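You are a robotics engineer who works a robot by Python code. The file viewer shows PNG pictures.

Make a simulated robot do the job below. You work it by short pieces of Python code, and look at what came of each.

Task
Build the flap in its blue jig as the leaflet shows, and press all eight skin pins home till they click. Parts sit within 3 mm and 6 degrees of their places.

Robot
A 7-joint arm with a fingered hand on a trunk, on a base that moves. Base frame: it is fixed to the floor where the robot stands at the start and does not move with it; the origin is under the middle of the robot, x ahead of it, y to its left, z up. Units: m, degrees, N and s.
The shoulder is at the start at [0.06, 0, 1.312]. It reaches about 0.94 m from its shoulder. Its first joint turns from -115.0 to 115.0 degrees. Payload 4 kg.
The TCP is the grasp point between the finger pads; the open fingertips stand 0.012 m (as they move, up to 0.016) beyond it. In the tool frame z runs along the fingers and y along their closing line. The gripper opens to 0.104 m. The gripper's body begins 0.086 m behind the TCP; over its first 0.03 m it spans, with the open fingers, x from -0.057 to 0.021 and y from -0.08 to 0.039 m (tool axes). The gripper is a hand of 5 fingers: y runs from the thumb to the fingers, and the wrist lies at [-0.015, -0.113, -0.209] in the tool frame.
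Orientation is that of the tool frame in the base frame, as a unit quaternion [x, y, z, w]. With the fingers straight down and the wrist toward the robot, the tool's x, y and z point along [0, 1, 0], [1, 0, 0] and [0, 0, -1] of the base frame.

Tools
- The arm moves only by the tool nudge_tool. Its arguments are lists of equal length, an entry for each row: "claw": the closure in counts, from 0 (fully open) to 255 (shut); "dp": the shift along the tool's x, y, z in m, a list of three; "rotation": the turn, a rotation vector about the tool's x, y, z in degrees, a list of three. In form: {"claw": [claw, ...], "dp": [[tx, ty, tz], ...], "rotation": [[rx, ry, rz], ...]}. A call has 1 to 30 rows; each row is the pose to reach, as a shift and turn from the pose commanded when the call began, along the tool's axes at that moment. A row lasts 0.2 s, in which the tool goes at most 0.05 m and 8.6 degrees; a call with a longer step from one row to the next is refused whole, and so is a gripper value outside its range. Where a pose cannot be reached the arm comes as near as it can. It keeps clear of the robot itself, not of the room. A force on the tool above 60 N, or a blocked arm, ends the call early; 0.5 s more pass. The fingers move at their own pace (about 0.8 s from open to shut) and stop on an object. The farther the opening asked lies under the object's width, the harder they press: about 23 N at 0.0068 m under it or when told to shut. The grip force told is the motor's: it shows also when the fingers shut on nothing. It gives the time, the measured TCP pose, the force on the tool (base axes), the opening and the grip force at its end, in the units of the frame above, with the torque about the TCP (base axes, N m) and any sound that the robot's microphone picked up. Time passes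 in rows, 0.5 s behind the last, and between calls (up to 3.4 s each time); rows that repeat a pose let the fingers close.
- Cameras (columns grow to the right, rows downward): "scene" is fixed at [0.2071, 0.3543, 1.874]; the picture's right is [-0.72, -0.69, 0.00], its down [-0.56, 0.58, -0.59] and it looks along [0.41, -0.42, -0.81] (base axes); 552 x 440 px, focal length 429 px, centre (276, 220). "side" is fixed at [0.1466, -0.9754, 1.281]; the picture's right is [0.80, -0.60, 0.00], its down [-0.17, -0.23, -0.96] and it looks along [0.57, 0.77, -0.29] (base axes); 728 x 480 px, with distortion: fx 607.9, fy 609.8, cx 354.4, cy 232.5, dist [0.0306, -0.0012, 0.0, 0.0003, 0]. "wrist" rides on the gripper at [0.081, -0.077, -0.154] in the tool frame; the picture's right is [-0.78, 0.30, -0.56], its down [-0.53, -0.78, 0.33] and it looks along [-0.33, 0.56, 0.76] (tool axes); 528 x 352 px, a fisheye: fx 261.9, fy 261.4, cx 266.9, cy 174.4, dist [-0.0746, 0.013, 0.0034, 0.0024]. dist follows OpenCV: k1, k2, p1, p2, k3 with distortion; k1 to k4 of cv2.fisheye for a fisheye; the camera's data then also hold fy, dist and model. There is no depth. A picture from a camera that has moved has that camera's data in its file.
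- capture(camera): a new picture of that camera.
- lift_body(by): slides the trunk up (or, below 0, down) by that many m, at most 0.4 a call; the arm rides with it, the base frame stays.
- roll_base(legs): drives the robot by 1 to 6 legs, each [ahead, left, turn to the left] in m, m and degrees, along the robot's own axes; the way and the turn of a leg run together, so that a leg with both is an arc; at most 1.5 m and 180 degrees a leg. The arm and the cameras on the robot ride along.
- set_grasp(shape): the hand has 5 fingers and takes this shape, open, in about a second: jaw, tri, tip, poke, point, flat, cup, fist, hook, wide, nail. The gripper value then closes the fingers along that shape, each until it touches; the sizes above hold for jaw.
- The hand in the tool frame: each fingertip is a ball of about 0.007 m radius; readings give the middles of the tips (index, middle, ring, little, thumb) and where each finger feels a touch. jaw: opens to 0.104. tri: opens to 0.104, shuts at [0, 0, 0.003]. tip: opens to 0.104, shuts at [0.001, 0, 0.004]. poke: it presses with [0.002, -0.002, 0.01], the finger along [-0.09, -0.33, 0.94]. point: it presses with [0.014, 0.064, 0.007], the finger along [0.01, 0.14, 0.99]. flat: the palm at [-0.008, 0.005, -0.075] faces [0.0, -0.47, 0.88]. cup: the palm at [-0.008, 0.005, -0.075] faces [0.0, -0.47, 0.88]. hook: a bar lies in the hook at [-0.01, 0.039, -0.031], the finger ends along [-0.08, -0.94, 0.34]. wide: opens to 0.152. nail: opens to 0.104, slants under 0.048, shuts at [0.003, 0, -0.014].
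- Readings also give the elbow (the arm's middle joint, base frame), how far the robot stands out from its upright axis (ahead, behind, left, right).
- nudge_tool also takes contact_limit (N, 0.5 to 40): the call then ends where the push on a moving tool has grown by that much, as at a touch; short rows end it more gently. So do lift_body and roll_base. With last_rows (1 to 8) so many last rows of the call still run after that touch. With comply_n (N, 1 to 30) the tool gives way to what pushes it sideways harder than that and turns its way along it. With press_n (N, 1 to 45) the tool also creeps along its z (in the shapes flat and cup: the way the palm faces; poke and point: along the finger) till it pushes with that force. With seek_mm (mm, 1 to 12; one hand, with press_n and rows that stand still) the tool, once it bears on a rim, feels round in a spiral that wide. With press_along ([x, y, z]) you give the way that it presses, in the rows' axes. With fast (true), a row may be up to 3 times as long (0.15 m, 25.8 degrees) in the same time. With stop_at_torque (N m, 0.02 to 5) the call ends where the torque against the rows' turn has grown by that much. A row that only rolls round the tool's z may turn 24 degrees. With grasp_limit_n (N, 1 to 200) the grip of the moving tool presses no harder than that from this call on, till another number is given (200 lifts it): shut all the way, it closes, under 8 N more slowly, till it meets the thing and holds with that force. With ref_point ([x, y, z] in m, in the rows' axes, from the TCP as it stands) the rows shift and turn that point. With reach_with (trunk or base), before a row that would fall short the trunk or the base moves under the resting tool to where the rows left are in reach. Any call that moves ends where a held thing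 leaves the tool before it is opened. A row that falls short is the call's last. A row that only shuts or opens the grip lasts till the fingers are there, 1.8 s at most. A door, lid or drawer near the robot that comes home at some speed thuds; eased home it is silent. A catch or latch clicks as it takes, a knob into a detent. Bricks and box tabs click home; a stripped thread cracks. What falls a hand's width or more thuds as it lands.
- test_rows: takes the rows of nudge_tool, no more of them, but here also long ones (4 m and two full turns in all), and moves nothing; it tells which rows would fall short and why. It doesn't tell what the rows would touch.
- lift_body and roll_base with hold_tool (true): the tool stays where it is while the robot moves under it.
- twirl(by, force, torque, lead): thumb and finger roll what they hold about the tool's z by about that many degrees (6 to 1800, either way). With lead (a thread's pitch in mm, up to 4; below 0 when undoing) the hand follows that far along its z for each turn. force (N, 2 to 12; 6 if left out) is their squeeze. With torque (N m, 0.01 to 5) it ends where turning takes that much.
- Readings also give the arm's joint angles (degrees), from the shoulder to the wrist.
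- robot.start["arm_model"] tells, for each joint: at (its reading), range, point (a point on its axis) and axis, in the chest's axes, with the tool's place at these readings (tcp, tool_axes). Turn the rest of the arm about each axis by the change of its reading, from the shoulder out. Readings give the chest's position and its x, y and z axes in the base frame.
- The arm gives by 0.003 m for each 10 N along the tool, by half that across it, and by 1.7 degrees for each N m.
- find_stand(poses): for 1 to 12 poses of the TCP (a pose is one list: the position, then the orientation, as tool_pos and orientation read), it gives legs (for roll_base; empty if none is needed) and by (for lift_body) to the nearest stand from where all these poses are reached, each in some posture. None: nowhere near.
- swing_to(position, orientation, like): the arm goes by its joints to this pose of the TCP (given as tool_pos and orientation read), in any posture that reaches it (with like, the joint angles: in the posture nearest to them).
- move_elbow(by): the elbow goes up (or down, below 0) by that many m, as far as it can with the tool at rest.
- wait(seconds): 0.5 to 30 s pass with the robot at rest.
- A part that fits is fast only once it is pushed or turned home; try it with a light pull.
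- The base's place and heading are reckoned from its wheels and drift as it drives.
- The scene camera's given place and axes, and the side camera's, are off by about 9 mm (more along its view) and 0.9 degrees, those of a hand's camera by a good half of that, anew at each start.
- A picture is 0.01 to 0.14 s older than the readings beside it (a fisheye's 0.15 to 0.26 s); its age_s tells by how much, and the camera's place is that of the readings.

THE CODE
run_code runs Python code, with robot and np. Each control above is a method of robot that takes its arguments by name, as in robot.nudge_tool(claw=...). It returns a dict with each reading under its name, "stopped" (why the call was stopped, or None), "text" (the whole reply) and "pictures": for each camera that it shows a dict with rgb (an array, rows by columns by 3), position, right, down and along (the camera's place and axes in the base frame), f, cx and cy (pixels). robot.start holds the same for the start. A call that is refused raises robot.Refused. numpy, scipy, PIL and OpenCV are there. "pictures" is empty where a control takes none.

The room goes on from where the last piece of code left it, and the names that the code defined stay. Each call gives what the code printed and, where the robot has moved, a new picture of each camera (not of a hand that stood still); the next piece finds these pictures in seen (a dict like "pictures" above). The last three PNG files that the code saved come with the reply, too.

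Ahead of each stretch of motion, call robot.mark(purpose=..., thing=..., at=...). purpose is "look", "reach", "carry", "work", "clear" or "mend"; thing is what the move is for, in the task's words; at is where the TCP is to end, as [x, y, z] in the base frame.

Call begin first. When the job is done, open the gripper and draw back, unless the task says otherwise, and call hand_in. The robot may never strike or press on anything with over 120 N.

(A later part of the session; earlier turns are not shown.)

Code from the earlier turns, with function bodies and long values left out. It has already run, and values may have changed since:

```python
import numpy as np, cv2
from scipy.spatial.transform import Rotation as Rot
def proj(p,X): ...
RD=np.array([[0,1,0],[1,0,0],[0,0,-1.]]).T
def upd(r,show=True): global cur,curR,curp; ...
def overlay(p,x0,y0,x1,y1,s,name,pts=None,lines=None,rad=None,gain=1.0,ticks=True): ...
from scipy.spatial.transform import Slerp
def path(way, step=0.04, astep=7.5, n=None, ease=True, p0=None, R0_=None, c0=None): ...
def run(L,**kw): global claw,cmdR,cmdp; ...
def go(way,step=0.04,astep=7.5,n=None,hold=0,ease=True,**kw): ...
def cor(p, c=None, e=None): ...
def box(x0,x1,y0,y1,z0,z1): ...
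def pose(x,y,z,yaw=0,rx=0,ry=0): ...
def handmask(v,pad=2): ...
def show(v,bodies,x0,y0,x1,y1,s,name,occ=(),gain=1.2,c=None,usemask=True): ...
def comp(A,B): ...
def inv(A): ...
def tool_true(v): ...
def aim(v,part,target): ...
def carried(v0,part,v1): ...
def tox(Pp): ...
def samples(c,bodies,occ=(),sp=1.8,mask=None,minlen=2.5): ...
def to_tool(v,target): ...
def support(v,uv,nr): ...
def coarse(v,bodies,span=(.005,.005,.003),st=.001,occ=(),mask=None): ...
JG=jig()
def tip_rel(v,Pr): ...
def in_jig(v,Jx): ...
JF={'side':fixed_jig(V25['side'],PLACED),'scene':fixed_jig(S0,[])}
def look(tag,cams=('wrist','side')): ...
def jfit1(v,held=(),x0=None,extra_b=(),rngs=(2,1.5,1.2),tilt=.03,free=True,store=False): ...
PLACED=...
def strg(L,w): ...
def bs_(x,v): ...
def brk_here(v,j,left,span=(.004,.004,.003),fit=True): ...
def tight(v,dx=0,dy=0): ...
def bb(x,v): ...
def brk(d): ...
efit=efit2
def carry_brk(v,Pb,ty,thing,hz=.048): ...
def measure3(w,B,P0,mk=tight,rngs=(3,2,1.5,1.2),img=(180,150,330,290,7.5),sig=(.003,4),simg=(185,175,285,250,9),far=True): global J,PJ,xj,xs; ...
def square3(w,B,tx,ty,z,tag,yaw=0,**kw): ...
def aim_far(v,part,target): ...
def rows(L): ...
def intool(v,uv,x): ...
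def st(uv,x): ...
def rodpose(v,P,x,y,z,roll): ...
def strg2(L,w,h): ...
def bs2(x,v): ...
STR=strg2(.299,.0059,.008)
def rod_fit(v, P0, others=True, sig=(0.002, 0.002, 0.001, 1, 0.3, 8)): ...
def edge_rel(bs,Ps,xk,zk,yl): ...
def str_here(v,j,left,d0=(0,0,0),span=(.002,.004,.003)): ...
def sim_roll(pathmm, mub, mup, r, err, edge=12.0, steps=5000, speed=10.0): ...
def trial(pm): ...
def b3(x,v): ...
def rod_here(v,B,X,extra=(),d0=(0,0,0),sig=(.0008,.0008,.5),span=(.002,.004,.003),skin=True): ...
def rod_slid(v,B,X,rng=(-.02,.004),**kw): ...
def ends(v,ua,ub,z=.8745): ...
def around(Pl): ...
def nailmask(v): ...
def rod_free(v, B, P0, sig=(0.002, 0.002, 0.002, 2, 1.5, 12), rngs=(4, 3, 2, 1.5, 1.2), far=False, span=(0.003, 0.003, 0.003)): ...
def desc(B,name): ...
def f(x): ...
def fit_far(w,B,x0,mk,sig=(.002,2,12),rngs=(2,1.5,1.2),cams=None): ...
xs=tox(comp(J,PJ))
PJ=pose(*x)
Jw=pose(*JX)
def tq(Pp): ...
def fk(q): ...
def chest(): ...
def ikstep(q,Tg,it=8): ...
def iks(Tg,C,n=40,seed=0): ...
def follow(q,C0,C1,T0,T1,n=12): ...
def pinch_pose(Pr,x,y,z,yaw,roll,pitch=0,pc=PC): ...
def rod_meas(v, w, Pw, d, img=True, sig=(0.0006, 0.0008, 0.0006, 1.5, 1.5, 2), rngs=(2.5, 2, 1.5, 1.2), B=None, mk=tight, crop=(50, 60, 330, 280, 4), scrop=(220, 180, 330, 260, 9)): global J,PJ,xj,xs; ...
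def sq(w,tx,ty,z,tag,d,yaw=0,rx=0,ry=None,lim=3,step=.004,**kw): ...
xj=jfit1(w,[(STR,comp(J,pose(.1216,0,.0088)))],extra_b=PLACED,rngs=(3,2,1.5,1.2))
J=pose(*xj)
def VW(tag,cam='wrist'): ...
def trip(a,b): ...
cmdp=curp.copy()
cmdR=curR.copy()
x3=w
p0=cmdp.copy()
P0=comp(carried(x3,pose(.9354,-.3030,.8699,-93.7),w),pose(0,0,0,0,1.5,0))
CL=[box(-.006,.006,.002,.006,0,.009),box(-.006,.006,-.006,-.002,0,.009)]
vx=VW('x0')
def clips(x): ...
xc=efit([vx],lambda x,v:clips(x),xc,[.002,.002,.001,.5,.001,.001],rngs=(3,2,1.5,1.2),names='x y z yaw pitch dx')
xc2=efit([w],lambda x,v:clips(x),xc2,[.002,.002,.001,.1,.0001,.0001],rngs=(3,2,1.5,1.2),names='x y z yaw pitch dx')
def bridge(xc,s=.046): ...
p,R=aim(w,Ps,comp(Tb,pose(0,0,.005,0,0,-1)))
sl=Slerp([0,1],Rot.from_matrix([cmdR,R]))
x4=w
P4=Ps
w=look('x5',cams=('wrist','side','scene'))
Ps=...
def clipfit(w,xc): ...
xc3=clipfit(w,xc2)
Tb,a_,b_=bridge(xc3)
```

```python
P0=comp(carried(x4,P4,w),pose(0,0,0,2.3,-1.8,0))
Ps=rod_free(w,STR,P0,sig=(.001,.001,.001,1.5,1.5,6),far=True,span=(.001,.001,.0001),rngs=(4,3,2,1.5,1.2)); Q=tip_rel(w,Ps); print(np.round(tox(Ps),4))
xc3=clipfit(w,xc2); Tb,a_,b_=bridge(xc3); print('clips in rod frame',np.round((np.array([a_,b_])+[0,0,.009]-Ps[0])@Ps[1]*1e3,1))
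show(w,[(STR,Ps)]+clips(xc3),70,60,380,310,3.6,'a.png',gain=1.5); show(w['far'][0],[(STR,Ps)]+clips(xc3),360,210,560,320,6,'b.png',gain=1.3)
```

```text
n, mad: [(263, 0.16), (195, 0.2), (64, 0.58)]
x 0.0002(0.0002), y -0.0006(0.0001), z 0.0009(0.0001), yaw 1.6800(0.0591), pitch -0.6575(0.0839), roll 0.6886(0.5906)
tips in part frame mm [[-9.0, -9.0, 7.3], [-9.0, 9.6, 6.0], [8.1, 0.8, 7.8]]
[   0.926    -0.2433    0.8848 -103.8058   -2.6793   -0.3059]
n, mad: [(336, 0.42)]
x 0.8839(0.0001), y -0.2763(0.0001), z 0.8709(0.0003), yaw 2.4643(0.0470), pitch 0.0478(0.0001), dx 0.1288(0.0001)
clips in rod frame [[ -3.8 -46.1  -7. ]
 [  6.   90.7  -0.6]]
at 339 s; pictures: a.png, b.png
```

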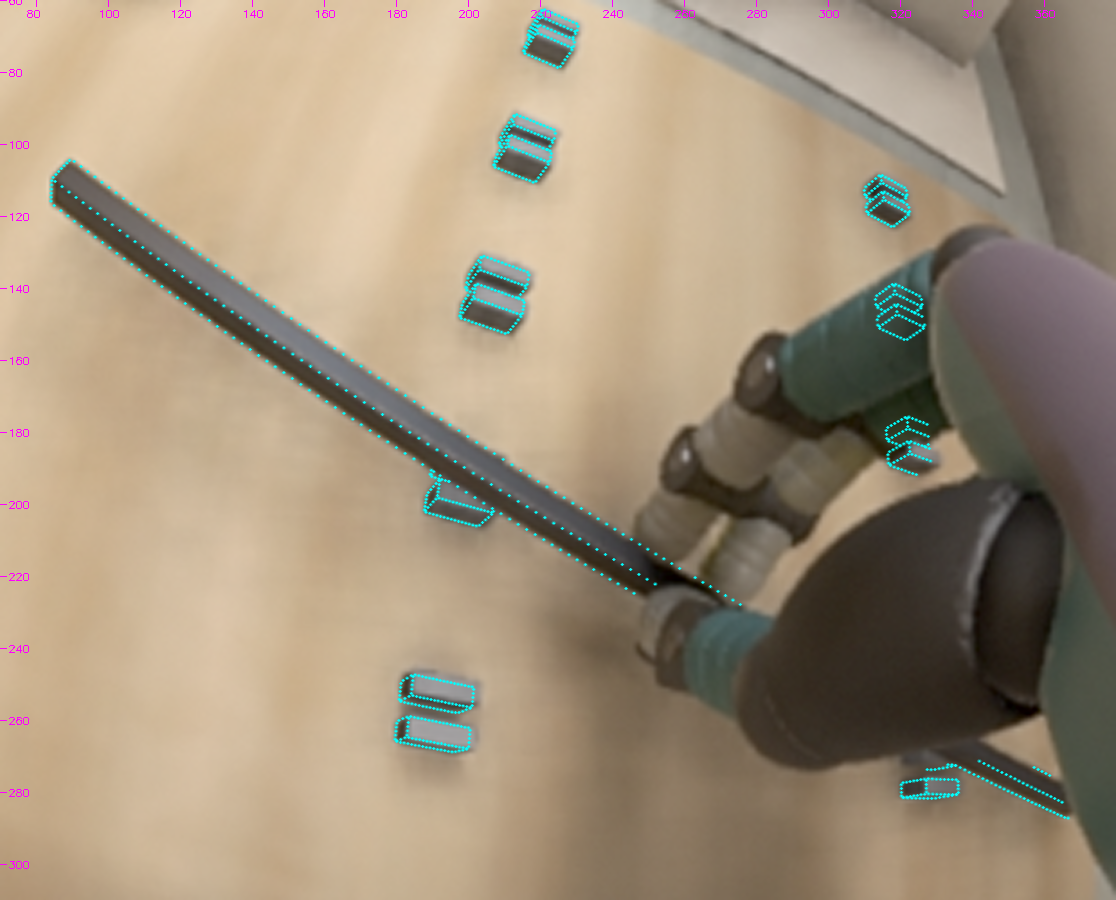

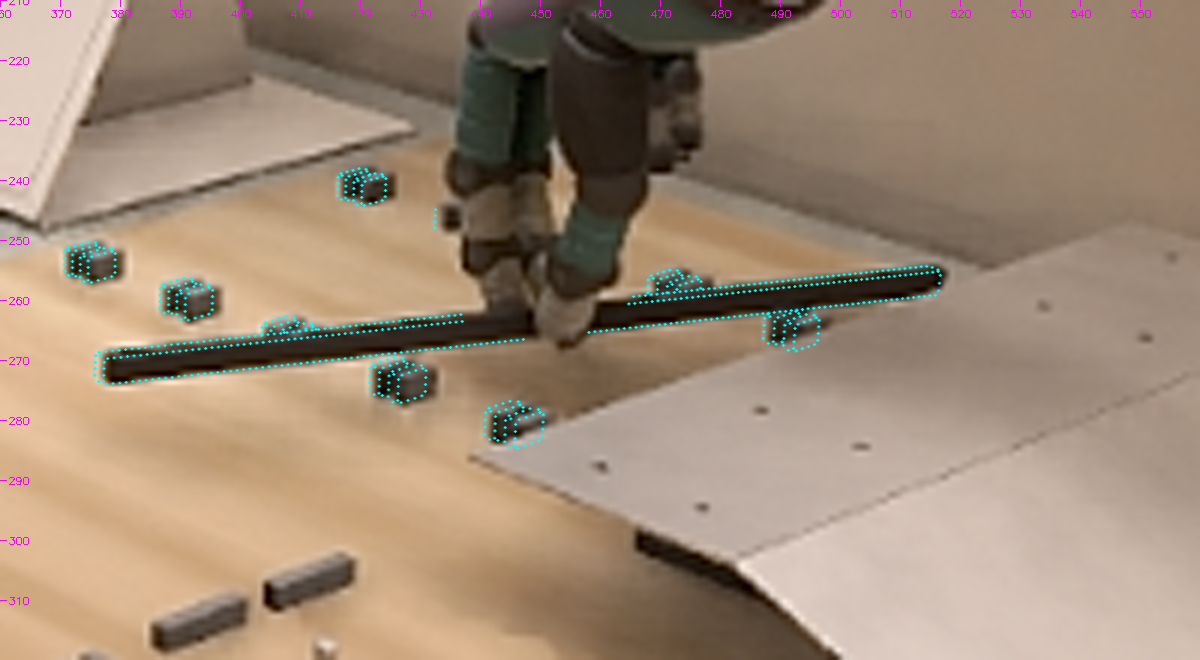

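```python
p,R=aim(w,Ps,comp(Tb,pose(0,0,.004,0,0,0))); x5=w; P5=Ps
L=path([(p,R)],n=3,ease=False); L+=[L[-1]]; L+=path([(p-[0,0,.0075],R)],p0=p,R0_=R,n=5,ease=False); L+=[L[-1]]*2
run(L,contact_limit=2.5)
w=look('x6',cams=('wrist','side','scene')); w['mask']=tight(w)
Ps=rod_free(w,STR,carried(x5,P5,w),sig=(.001,.001,.001,1.5,1.5,6),far=True,span=(.001,.001,.001),rngs=(4,3,2,1.5,1.2)); Q=tip_rel(w,Ps); print(np.round(tox(Ps),4))
xc3=clipfit(w,xc3); Tb,a_,b_=bridge(xc3); print('clips in rod frame',np.round((np.array([a_,b_])+[0,0,.009]-Ps[0])@Ps[1]*1e3,1))
show(w,[(STR,Ps)]+clips(xc3),70,60,380,310,3.6,'a.png',gain=1.5); show(w['far'][0],[(STR,Ps)],360,210,560,320,6,'b.png',gain=1.3)
```

```text
t 341.5 pos [ 0.926  -0.241   0.8903] pos-cmd mm [0. 0. 0.] rot-cmd [-0.15 -0.03  0.22] F [0.2, -0.7, -0.4] T [-0.03, -0.03, -0.03] open 0.005 grip 6.2 q [21.9, 69.4, 38.6, 62.4, 5.8, 45.2, -85.5] stopped stopped in row 10: the force on the tool changed by as much as was asked; the commanded pose now lies on the row's line, as far along as the tool got
   > touch: [[0.009, 0.0045, 0.0034], [-0.0088, 0.0031, 0.0035], -, -, [-0.0002, -0.0022, 0.003]]
   > joints allow a turn about the tool's z of: [200.0, -50.0]
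   > stopped in row 10: the force on the tool changed by as much as was asked; the commanded pose now lies on the row's line, as far along as the tool got
n, mad: [(273, 0.14), (203, 0.25), (62, 0.63)]
x -0.0004(0.0002), y 0.0008(0.0001), z -0.0004(0.0001), yaw -0.9397(0.0612), pitch 0.0056(0.0892), roll 0.1669(0.6083)
tips in part frame mm [[-8.4, -8.7, 5.8], [-8.5, 10.1, 6.5], [8.7, 1.6, 8.3]]
[   0.9251   -0.2414    0.8798 -108.9831    0.2964    0.1508]
n, mad: [(363, 0.42)]
x 0.8841(0.0001), y -0.2767(0.0001), z 0.8717(0.0003), yaw 2.3547(0.0474), pitch 0.0478(0.0001), dx 0.1288(0.0001)
clips in rod frame [[  2.2 -44.7   1.2]
 [ -0.1  92.6   0.4]]
at 341 s; pictures: scene, wrist, side, a.png, b.png
```

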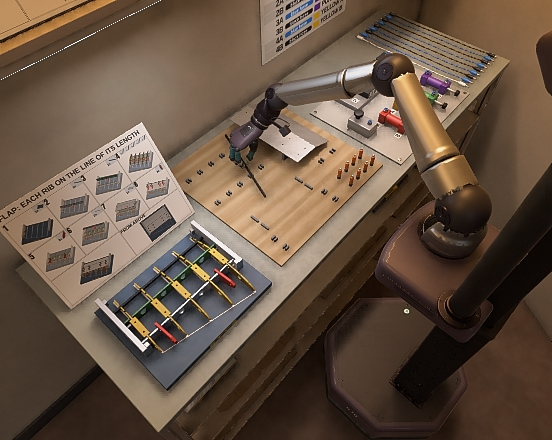

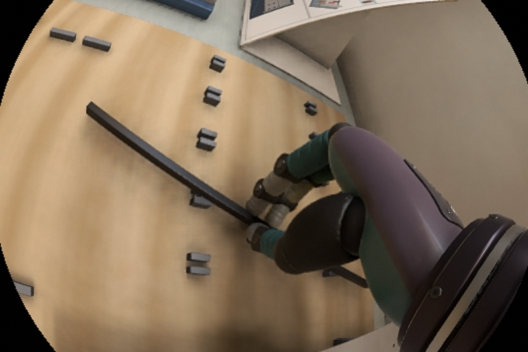

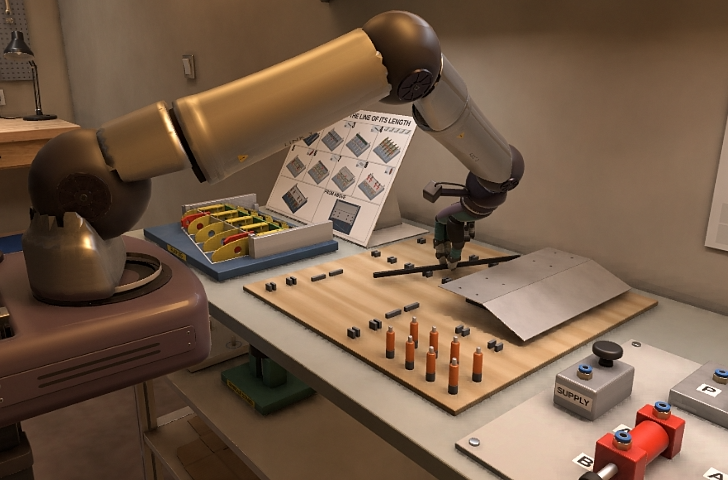

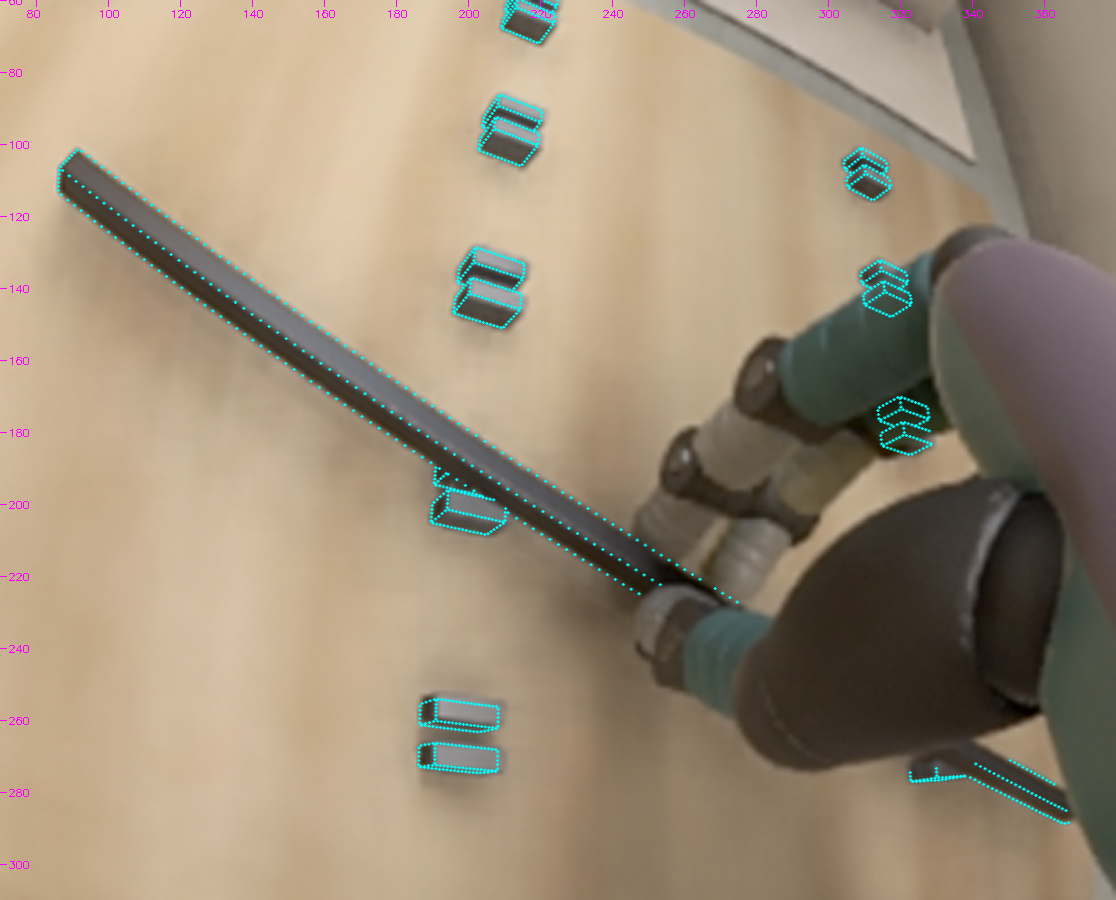

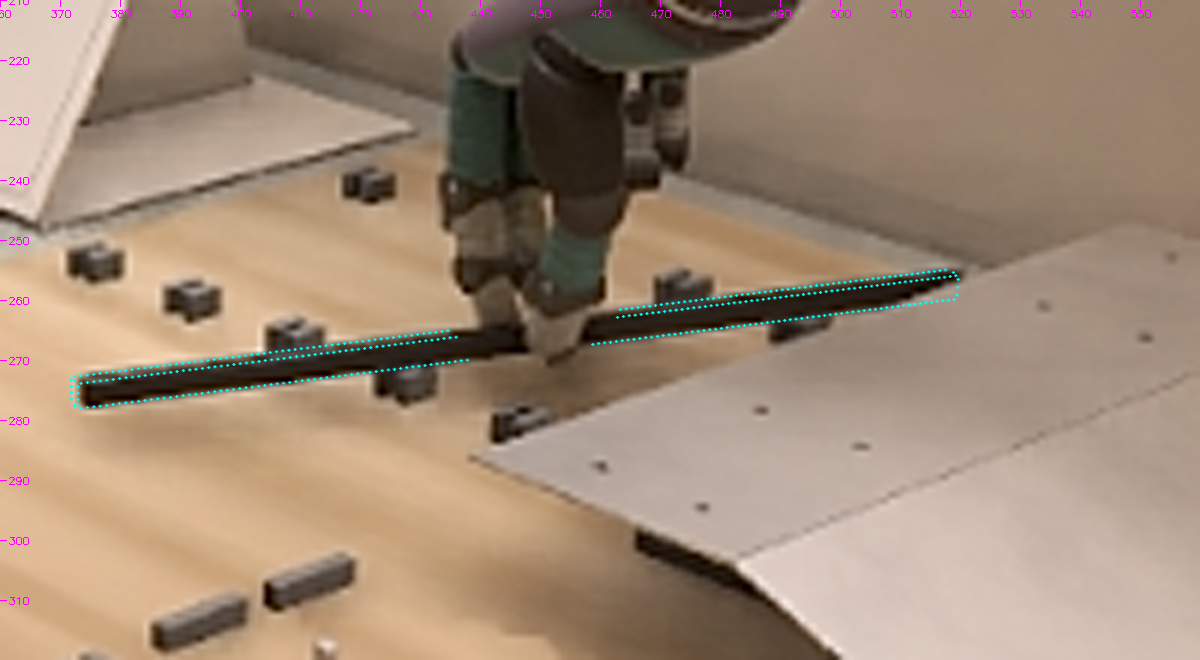

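```python
Pf=pose(*np.r_[tox(Ps)[:4],0,0]); x6=w
G=pinch_pose(Pf,0,.026,.0045,180,2.5); p,R=to_tool(w,G)
robot.mark(purpose='reach',thing='black stringer',at=[float(a) for a in p])
p0=cmdp.copy(); L=[(p0+[0,0,.0005],cmdR,238),(p0+[0,0,.0005],cmdR,226),(p0+[0,0,.0005],cmdR,218)]
L+=path([(p,R,218)],p0=L[-1][0],c0=218,step=.009,astep=2); L+=[L[-1]]*3
run(L)
w=look('x7',cams=('wrist','side','scene')); w['mask']=handmask(w)
Ps=rod_free(w,STR,Pf,sig=(.002,.002,.001,1,.3,6),far=True,span=(.003,.003,.002),rngs=(4,3,2,1.5,1.2)); Q=tip_rel(w,Ps); print(np.round(tox(Ps),4),'centre',((Q[0]+Q[1])/4+Q[2]/2)*1e3)
show(w,[(STR,Ps)],50,60,380,310,3.4,'a.png',gain=1.5); show(w['far'][0],[(STR,Ps)],360,210,560,320,6,'b.png',gain=1.3)
```

```text
t 344.2 pos [ 0.9505 -0.2498  0.8873] pos-cmd mm [-0.1 -1.4 -0.5] rot-cmd [ 0.21 -0.1  -0.  ] F [0.3, -1.0, 0.7] T [-0.01, 0.0, 0.02] open 0.0155 grip 0.1 q [19.1, 72.7, 37.0, 53.3, 5.3, 50.4, -83.5] stopped None
   > mean force: [0.01, 0.07, 0.06]
   > joints allow a turn about the tool's z of: [180.0, -30.0]
n, mad: [(269, 0.14), (198, 0.19), (72, 0.67)]
x -0.0006(0.0003), y 0.0004(0.0001), z -0.0001(0.0001), yaw 0.1378(0.0595), pitch 0.2056(0.0854), roll 0.1339(0.5910)
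tips in part frame mm [[-14.0, 16.6, 4.6], [-13.8, 34.4, 3.6], [14.7, 25.7, 3.2]]
[   0.9246   -0.241     0.8796 -108.8449    0.2056    0.1339] centre [ 0.3964 25.6278  3.6594]
at 344 s; pictures: scene, wrist, side, a.png, b.png
```

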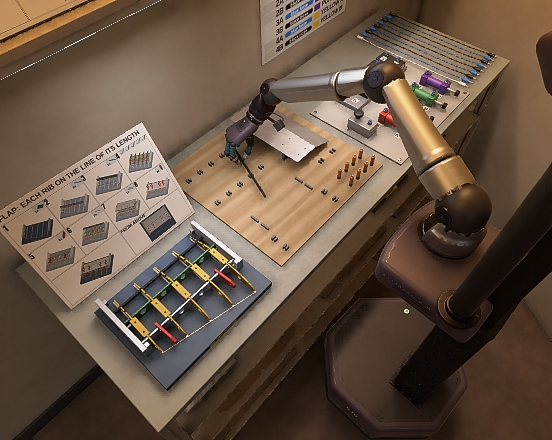

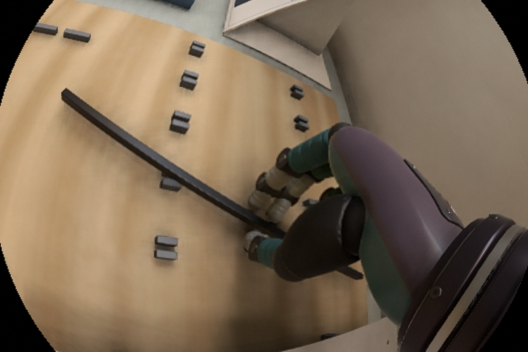

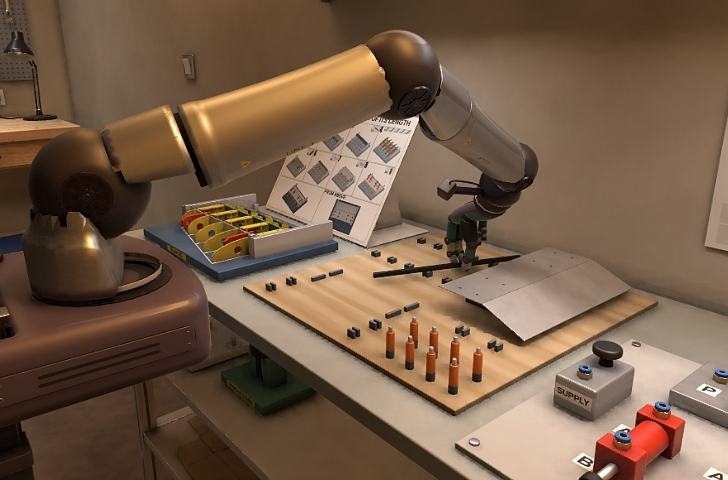

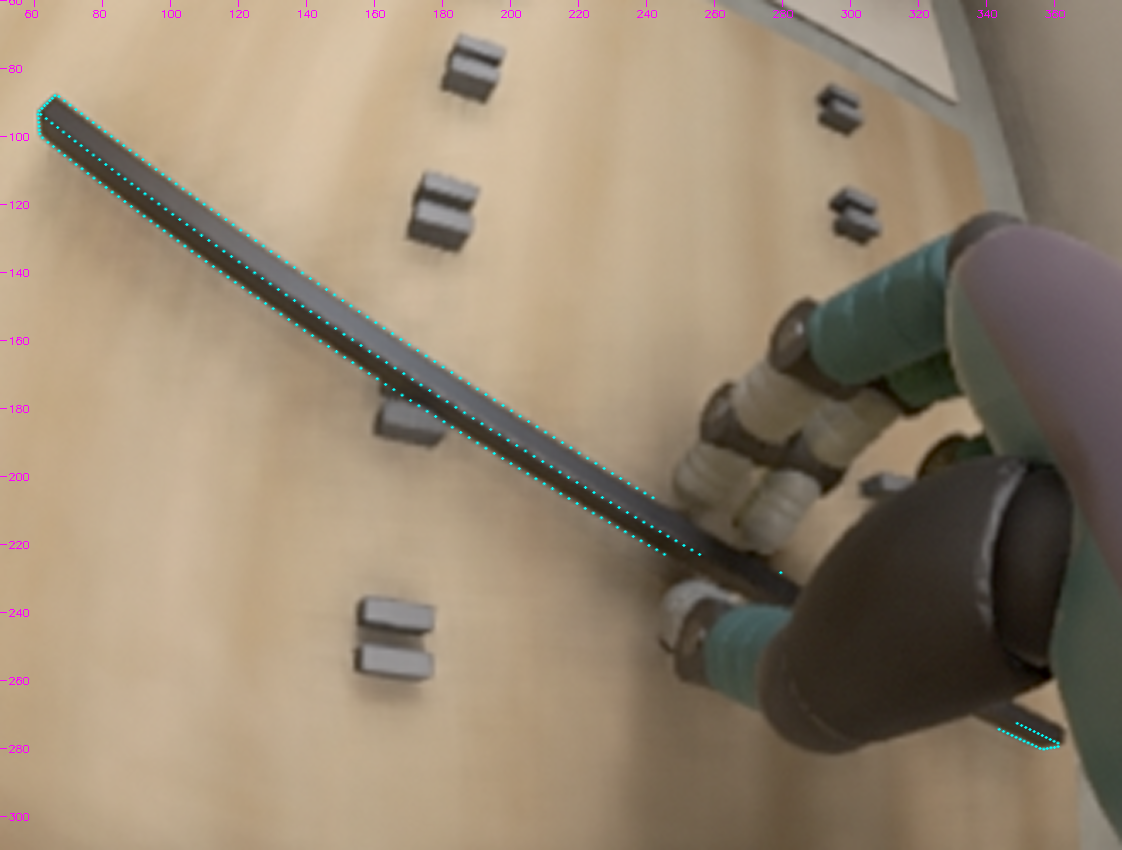

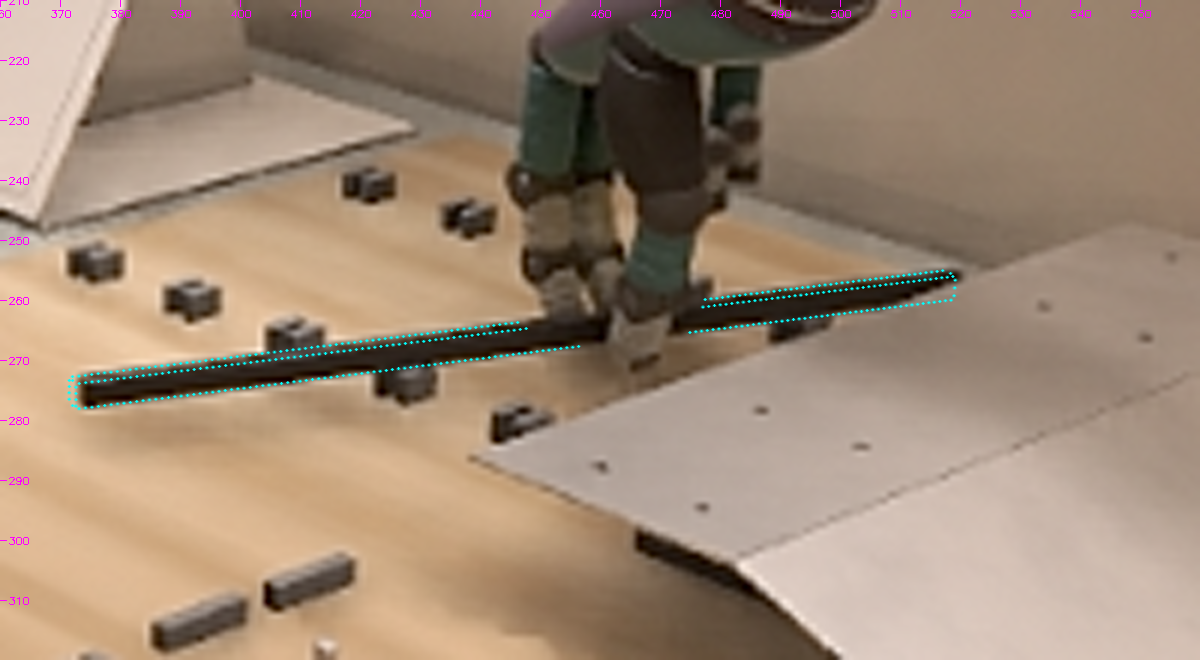

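```python
x7=w; P7=Ps
run([(cmdp,cmdR,c) for c in (230,239,247,255,255,255)],grasp_limit_n=12); print(cur['fingertips'])
w=look('x8',cams=('wrist','side','scene')); w['mask']=tight(w)
Ps=rod_free(w,STR,carried(x7,P7,w),sig=(.001,.001,.0007,1.5,.5,6),far=True,span=(.002,.002,.001),rngs=(4,3,2,1.5,1.2)); Q=tip_rel(w,Ps); print(np.round(tox(Ps),4))
Pu=comp(Ps,pose(0,0,0,180)); x8=w
pe,Re=aim_far(w,Pu,comp(Jw,pose(.0972,0,.056,0,1,0))); print(pe,np.round(Rot.from_matrix(Re@RD.T).as_euler('ZYX',degrees=True),1))
sl=Slerp([0,1],Rot.from_matrix([cmdR,Re]))
way=[(cmdp+[-.002,.003,.025],cmdR),(np.array([.885,-.2,.96]),sl(.2).as_matrix()),(np.array([.79,-.03,.975]),sl(.85).as_matrix()),(pe+[0,-.02,.018],Re),(pe,Re)]
L=path(way,step=.03,astep=5.5); Rin=comp(inv(tool_true(w)),Pu); q=np.array(cur['joint angles']); C0=chest()
for i,(pp,RR,c) in enumerate(L):
    q,e=ikstep(q,comp(inv(C0),(pp,RR))); Qq=comp((pp,RR),Rin); E=Qq[0]+np.array([[0,.15,0],[0,-.15,0]])@Qq[1].T
    if i%3==0 or i==len(L)-1: print(np.round(E,3).tolist(),np.round(q),round(e,4))
```

```text
t 346.0 pos [ 0.9505 -0.2498  0.8873] pos-cmd mm [-0.1 -1.4 -0.5] rot-cmd [ 0.21 -0.1  -0.  ] F [-0.1, 0.0, -0.9] T [0.03, -0.04, -0.01] open 0.0109 grip 12.3 q [19.1, 72.7, 37.1, 53.3, 5.3, 50.4, -83.5] stopped None
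   > mean force: [0.02, -0.03, 0.09]
   > touch: [[0.0085, 0.0053, 0.0021], [-0.0088, 0.0037, 0.002], -, -, [-0.0004, -0.0015, 0.0011]]
   > joints allow a turn about the tool's z of: [180.0, -30.0]
[[0.0076, 0.0103, 0.0033], [-0.0089, 0.0089, 0.0024], [-0.0252, -0.0066, -0.0641], [-0.0371, -0.0057, -0.0699], [0.0011, -0.007, 0.0012]]
n, mad: [(142, 0.5), (208, 0.25), (60, 0.52)]
x 0.0004(0.0006), y 0.0025(0.0002), z 0.0005(0.0001), yaw 0.0096(0.0841), pitch -0.8159(0.0948), roll -5.6992(1.2494)
tips in part frame mm [[-8.1, 18.5, 5.1], [-6.5, 35.0, 6.0], [9.4, 25.0, 4.8]]
[   0.9248   -0.2388    0.88   -108.7925   -0.6113   -5.5546]
[0.7711 0.1542 0.9445] [ 2.1 -8.2  0.6]
[[0.784, -0.189, 0.895], [1.068, -0.286, 0.892]] [ 19.  71.  37.  53.   5.  51. -82.] 0.0
[[0.75, -0.129, 0.947], [1.013, -0.273, 0.945]] [ 22.  57.  38.  75.   9.  36. -72.] 0.0
[[0.729, -0.041, 0.96], [0.946, -0.248, 0.959]] [ 17.  45.  35.  94.  15.  15. -58.] 0.0
[[0.73, 0.046, 0.966], [0.883, -0.212, 0.965]] [ -7.  35.  16. 104.  25.  -0. -39.] 0.0
[[0.749, 0.13, 0.969], [0.827, -0.16, 0.967]] [-56.  38. -29. 104.  48.   1. -24.] 0.0
[[0.756, 0.216, 0.968], [0.799, -0.081, 0.964]] [-84.  57. -59.  94.  56.  17.  -1.] 0.0
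[[0.765, 0.304, 0.96], [0.78, 0.004, 0.954]] [-90.  74. -72.  78.  52.  33.  25.] 0.0
[[0.766, 0.33, 0.941], [0.779, 0.031, 0.935]] [-89.  78. -73.  72.  52.  36.  31.] 0.0
at 346 s; pictures: scene, wrist, side
```

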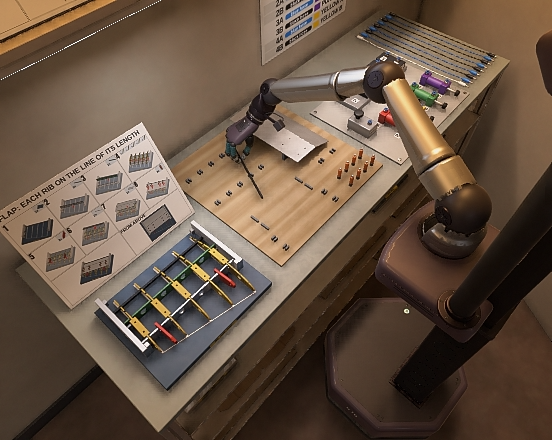

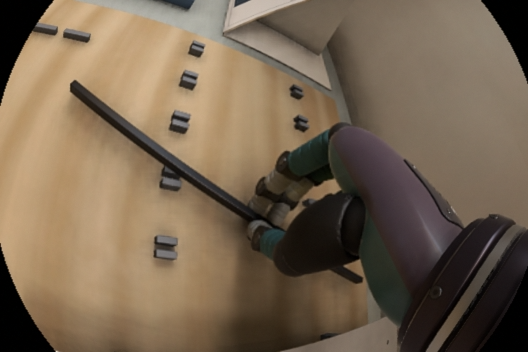

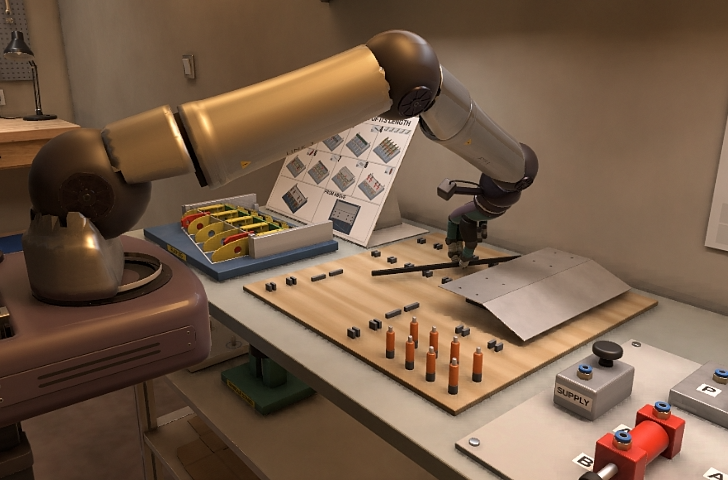

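```python
def rod_search(v,B,P0,d,ya=5,pa=3,cams=None,vs=None):
    # grid over yaw and pitch about the pinch, all cameras
    vs=vs or [v]+v['far']; cams=cams or [cor(u) for u in vs]; C=comp(P0,pose(0,d,.004)); best=(-1,None)
    S=[samples(c,[(B,P0)],(),mask=u.get('mask')) for c,u in zip(cams,vs)]
    Xs=[(s[2]-C[0])@C[1] for s in S]
    for a in np.arange(-ya,ya+.01,.25):
        for b in np.arange(-pa,pa+.01,.5):
            R=C[1]@pose(0,0,0,a,b)[1]; s=sum(support(u,proj(c,C[0]+X@R.T),s_[4]) for u,c,X,s_ in zip(vs,cams,Xs,S) if len(X))
            if s>best[0]: best=(s,a,b)
    print('search',best); return comp(comp(C,pose(0,0,0,best[1],best[2])),pose(0,-d,-.004))
P0=rod_search(w,STR,comp(carried(x7,P7,w),pose(-.0012,0,0)),.0256)
Ps=rod_free(w,STR,P0,sig=(.001,.001,.0007,1,.5,6),far=True,span=(.001,.001,.001),rngs=(3,2,1.5,1.2)); Q=tip_rel(w,Ps); print(np.round(tox(Ps),4))
show(w,[(STR,Ps)],50,60,380,310,3.2,'a.png',gain=1.5)
```

```text
search (np.float64(20.336528193484277), np.float64(-2.5), np.float64(-0.5))
n, mad: [(308, 0.15), (213, 0.26), (63, 0.61)]
x 0.0001(0.0003), y 0.0004(0.0001), z 0.0001(0.0001), yaw -0.1946(0.0613), pitch 0.5900(0.0895), roll -1.5239(0.5956)
tips in part frame mm [[-8.8, 17.7, 4.4], [-8.1, 34.3, 5.1], [8.3, 25.0, 5.2]]
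[   0.9254   -0.2385    0.8799 -111.5651    0.2905   -1.3717]
at 346 s; pictures: a.png
```

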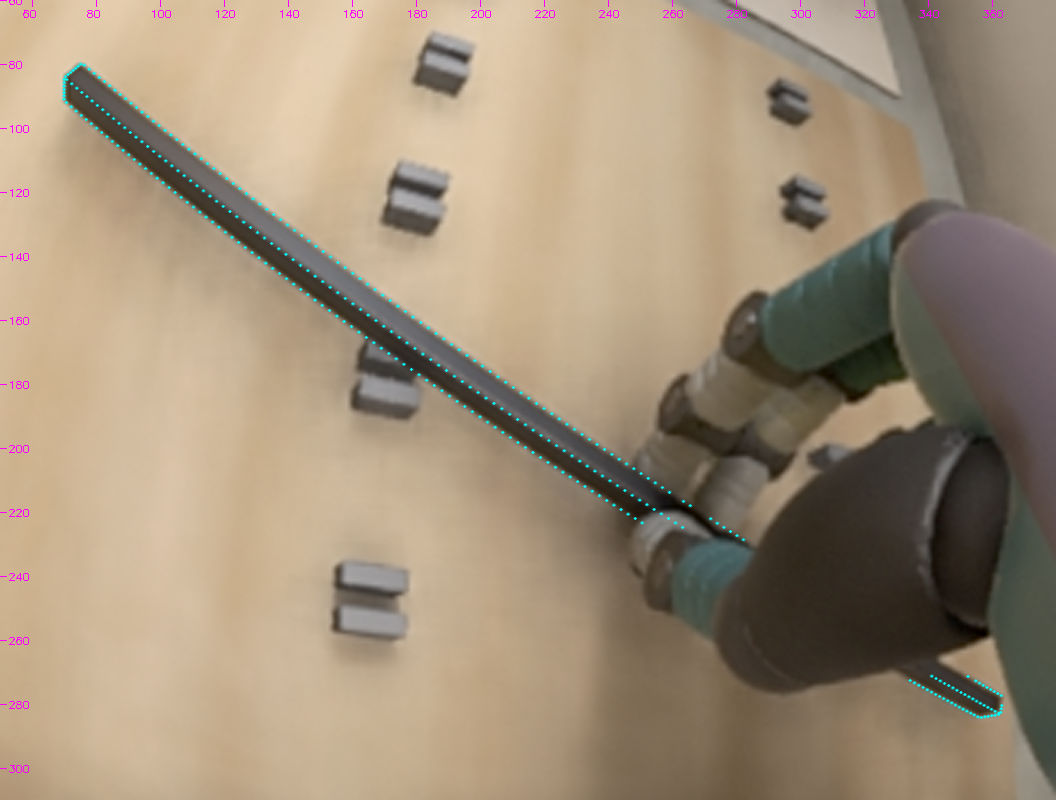

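```python
Pu=comp(Ps,pose(0,0,0,180)); x8=w
pe,Re=aim_far(w,Pu,comp(Jw,pose(.0972,0,.056,0,1,0)))
robot.mark(purpose='carry',thing='black stringer',at=[float(a) for a in pe-[0,0,.034]])
sl=Slerp([0,1],Rot.from_matrix([cmdR,Re]))
way=[(cmdp+[-.002,.003,.025],cmdR),(np.array([.885,-.2,.96]),sl(.2).as_matrix()),(np.array([.79,-.03,.975]),sl(.85).as_matrix()),(pe+[0,-.02,.018],Re),(pe,Re)]
go(way,step=.028,astep=5,hold=3)
def rod_meas(v,w,Pw,d,img=True,sig=(.0006,.0008,.0006,1.5,1.5,2),rngs=(2.5,2,1.5,1.2),B=None,mk=tight,crop=(30,50,330,280,3.8),scrop=(210,180,320,260,9),search=False):
    global xs,xj,J,PJ
    B=B or STR; P0=carried(w,Pw,v); v.pop('mask',None)
    xj=jfit1(v,[(B,P0)],extra_b=PLACED,rngs=(3,2,1.5,1.2)); J=pose(*xj); v['mask']=mk(v)
    vs=[v]+v['far']; cams=[in_jig(v,xj)]+[in_jig(f,JF[f['cam']]) for f in vs[1:]]
    cam=lambda x,u:cams[[i for i,a in enumerate(vs) if a is u][0]]; occ=[(JG,pose(0,0,0))]+PLACED
    P0=comp(inv(J),P0)
    if search: P0=rod_search(v,B,P0,d,cams=cams,vs=vs)
    C=comp(P0,pose(0,d,.004)); f=lambda x:comp(comp(C,pose(*x)),pose(0,-d,-.004))
    x=efit(vs,lambda x,u:[(B,f(x))],np.zeros(6),list(sig),cam=cam,occ=lambda x:occ,rngs=rngs,names='x y z yaw rx ry')
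    PJ=f(x); xs=tox(comp(J,PJ)); X=tox(PJ); print('JIG mm',np.round(X[:3]*1e3,2),'yaw rx ry',np.round(X[3:],2),'at ribs +-130',np.round((PJ[0]+np.array([[0,.13,0],[0,-.13,0]])@PJ[1].T)*1e3,1).tolist()); tip_rel(v,pose(*xs))
    if img:
        show(v,[(B,PJ)]+occ,*crop,'a.png',c=cams[0]); show(vs[1],[(B,PJ)],*scrop,'b.png',c=cams[1],occ=occ,gain=1.3)
    return X
w=look('x9',cams=('wrist','side','scene')); x=rod_meas(w,x8,Pu,-.0256,search=True)
```

```text
t 351.8 pos [0.7707 0.1543 0.9417] pos-cmd mm [-1.7 -0.2 -2.7] rot-cmd [-0.09 -0.36 -0.06] F [-0.6, 0.0, 0.1] T [-0.03, 0.02, 0.02] open 0.0054 grip 12.0 q [-83.3, 69.4, -59.3, 71.8, 38.4, 31.1, 32.0] stopped None
   > mean force: [0.01, 0.15, -0.69]
   > touch: [[0.0084, 0.0048, 0.0029], [-0.0074, 0.0056, 0.0036], -, -, [0.0004, -0.0014, 0.002]]
   > joints allow a turn about the tool's z of: [70.0, -130.0]
n, mad: [(3178, 0.27)]
jx 0.6706(0.0001), jy 0.1780(0.0000), jz 0.8825(0.0001), jyaw 2.4721(0.0132), rx -0.0064(0.0228), ry -0.0246(0.0261)
   parts [[-1.3, 0.3, 1.3, 0.0], [0.3, -0.2, -0.2, 0.1], [-0.0, 0.4, 0.6, 0.0], [0.1, -0.5, -0.7, 0.1], [-0.2, -0.8, -0.5, -0.1], [0.1, -0.1, -1.3, 0.0], [0.1, 0.6, 0.7, 0.0], [0.2, -0.1, 0.3, -0.0], [0.0, 0.0, -0.0, 0.0], [-0.2, 0.0, -1.0, -0.0]]
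search (np.float64(16.208799878307055), np.float64(3.0), np.float64(-3.0))
n, mad: [(259, 0.15), (89, 0.18), (72, 0.29)]
x -0.0005(0.0001), y -0.0010(0.0005), z -0.0003(0.0002), yaw -0.5426(0.0858), rx -0.8333(0.1362), ry 0.7123(0.5692)
JIG mm [98.99 -4.55 50.53] yaw rx ry [ 2.43 -2.85  0.47] at ribs +-130 [[93.4, 125.2, 44.1], [104.5, -134.3, 57.0]]
tips in part frame mm [[8.3, -17.2, 5.2], [8.5, -33.2, 4.3], [-7.2, -24.0, 4.7]]
at 352 s; pictures: scene, wrist, side, a.png, b.png
```

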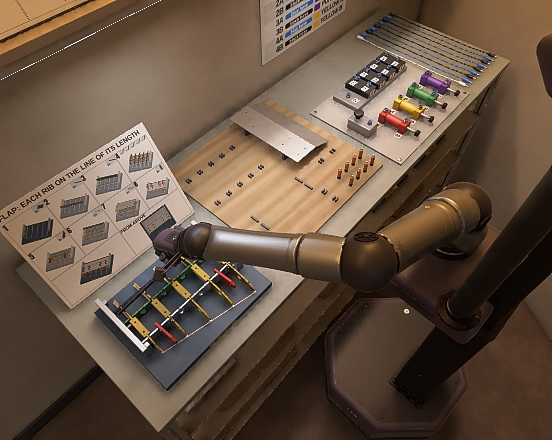

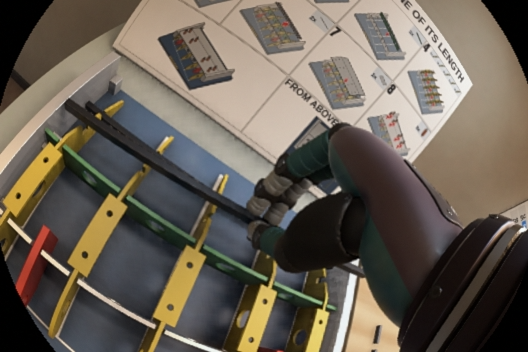

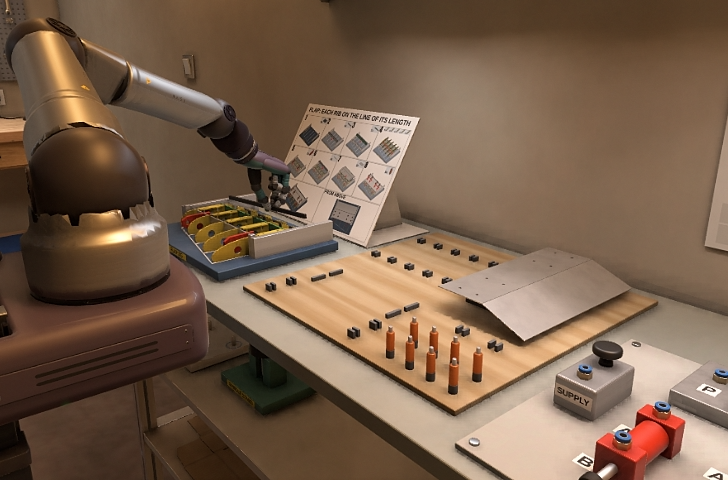

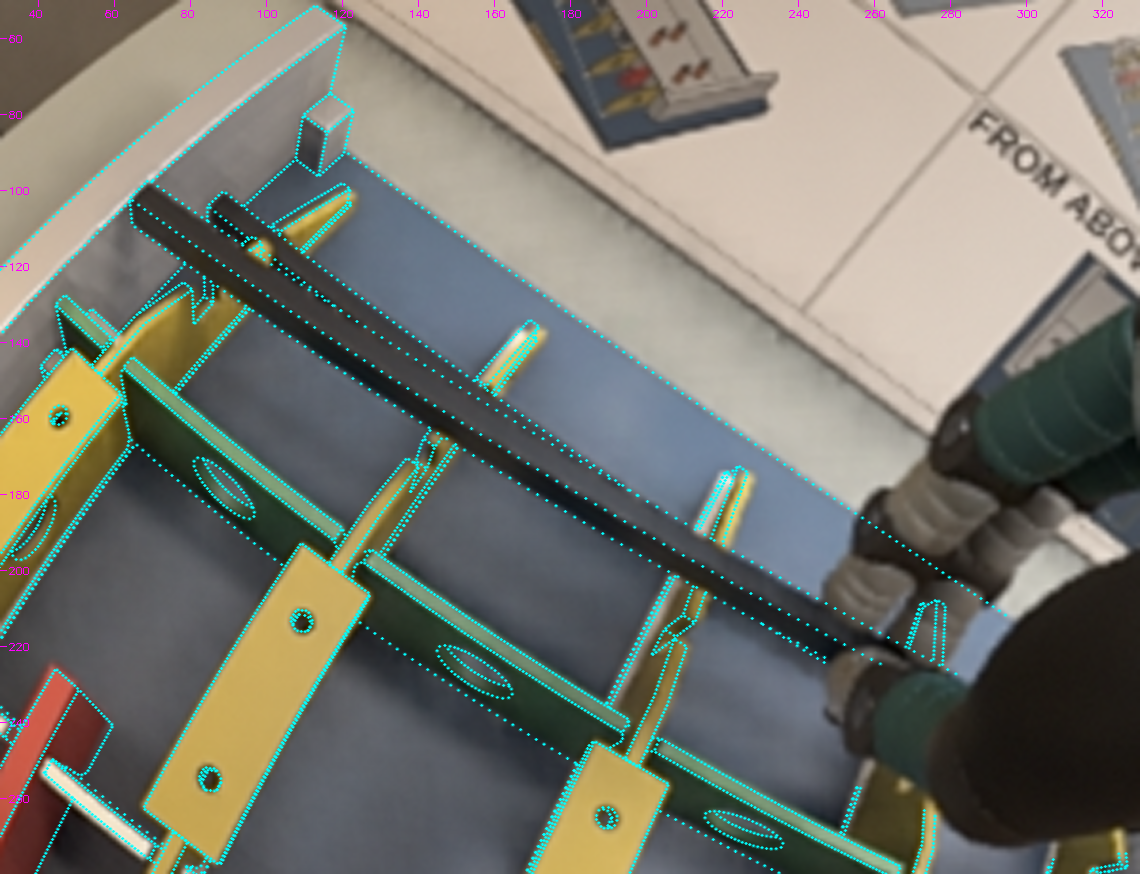

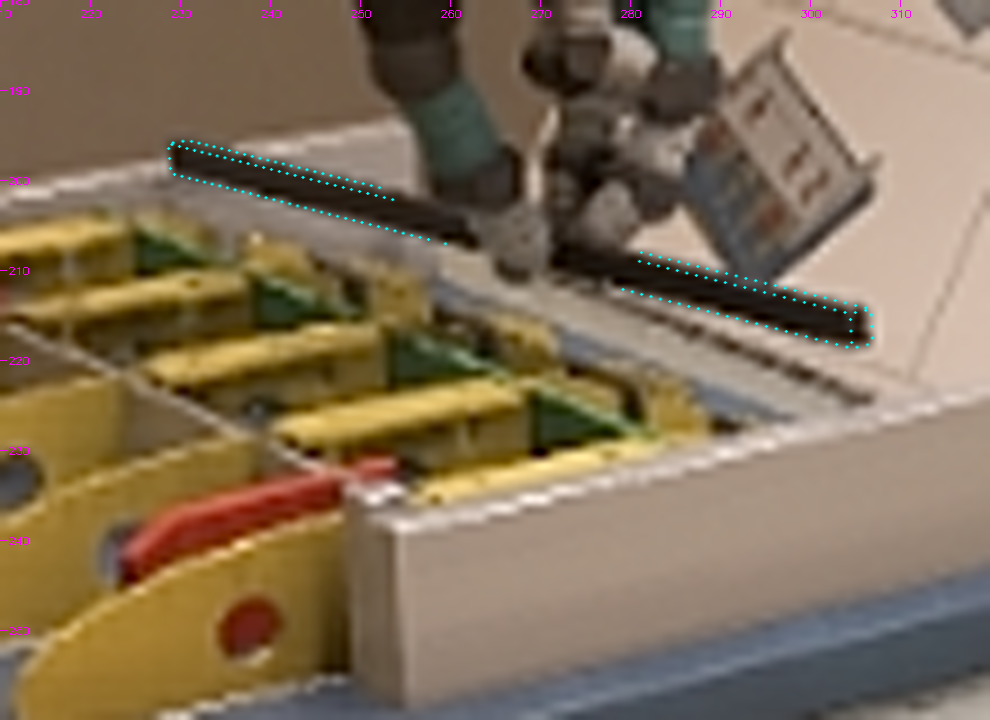

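```python
w,x=sq(w,.0973,0,.0455,'x10',-.0256,rx=.1,search=True)
```

```text
t 353.1 pos [0.7689 0.1574 0.9362] pos-cmd mm [-0.6 -1.1 -1.9] rot-cmd [-0.22 -0.25  0.39] F [0.9, -0.4, 0.0] T [0.0, -0.02, 0.01] open 0.0067 grip 12.0 q [-83.7, 69.7, -59.0, 72.7, 39.9, 29.7, 34.5] stopped None
   > mean force: [0.18, -0.34, -0.45]
   > touch: [[0.0083, 0.0044, 0.003], [-0.0074, 0.0026, 0.003], -, -, [0.0001, -0.0009, 0.0017]]
   > joints allow a turn about the tool's z of: [70.0, -140.0]
n, mad: [(3126, 0.27)]
jx 0.6713(0.0001), jy 0.1799(0.0000), jz 0.8824(0.0001), jyaw 2.4651(0.0132), rx -0.0192(0.0224), ry -0.0332(0.0259)
   parts [[-1.4, 0.4, 1.4, 0.0], [0.3, -0.2, -0.3, 0.0], [-0.1, 0.4, 0.4, 0.0], [0.0, -0.4, -0.8, 0.0], [-0.2, 0.5, 0.7, 0.0], [0.1, 0.1, -1.0, -0.0], [-0.0, 0.6, 0.7, -0.0], [0.2, -0.1, 0.5, -0.0], [0.1, 0.0, -0.0, -0.0], [0.0, -0.0, 0.7, 0.0]]
search (np.float64(18.23967243591008), np.float64(-1.75), np.float64(-0.5))
n, mad: [(279, 0.17), (79, 0.19), (72, 0.09)]
x 0.0002(0.0002), y 0.0003(0.0004), z -0.0002(0.0003), yaw 0.3483(0.0996), rx 0.3817(0.1539), ry 1.5100(0.5688)
JIG mm [97.97 -1.21 46.49] yaw rx ry [-1.13 -0.19  1.93] at ribs +-130 [[100.5, 128.8, 46.1], [95.4, -131.2, 46.9]]
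tips in part frame mm [[7.8, -17.3, 5.7], [8.4, -33.3, 4.7], [-8.3, -24.1, 5.9]]
at 353 s; pictures: scene, wrist, side, a.png, b.png
```

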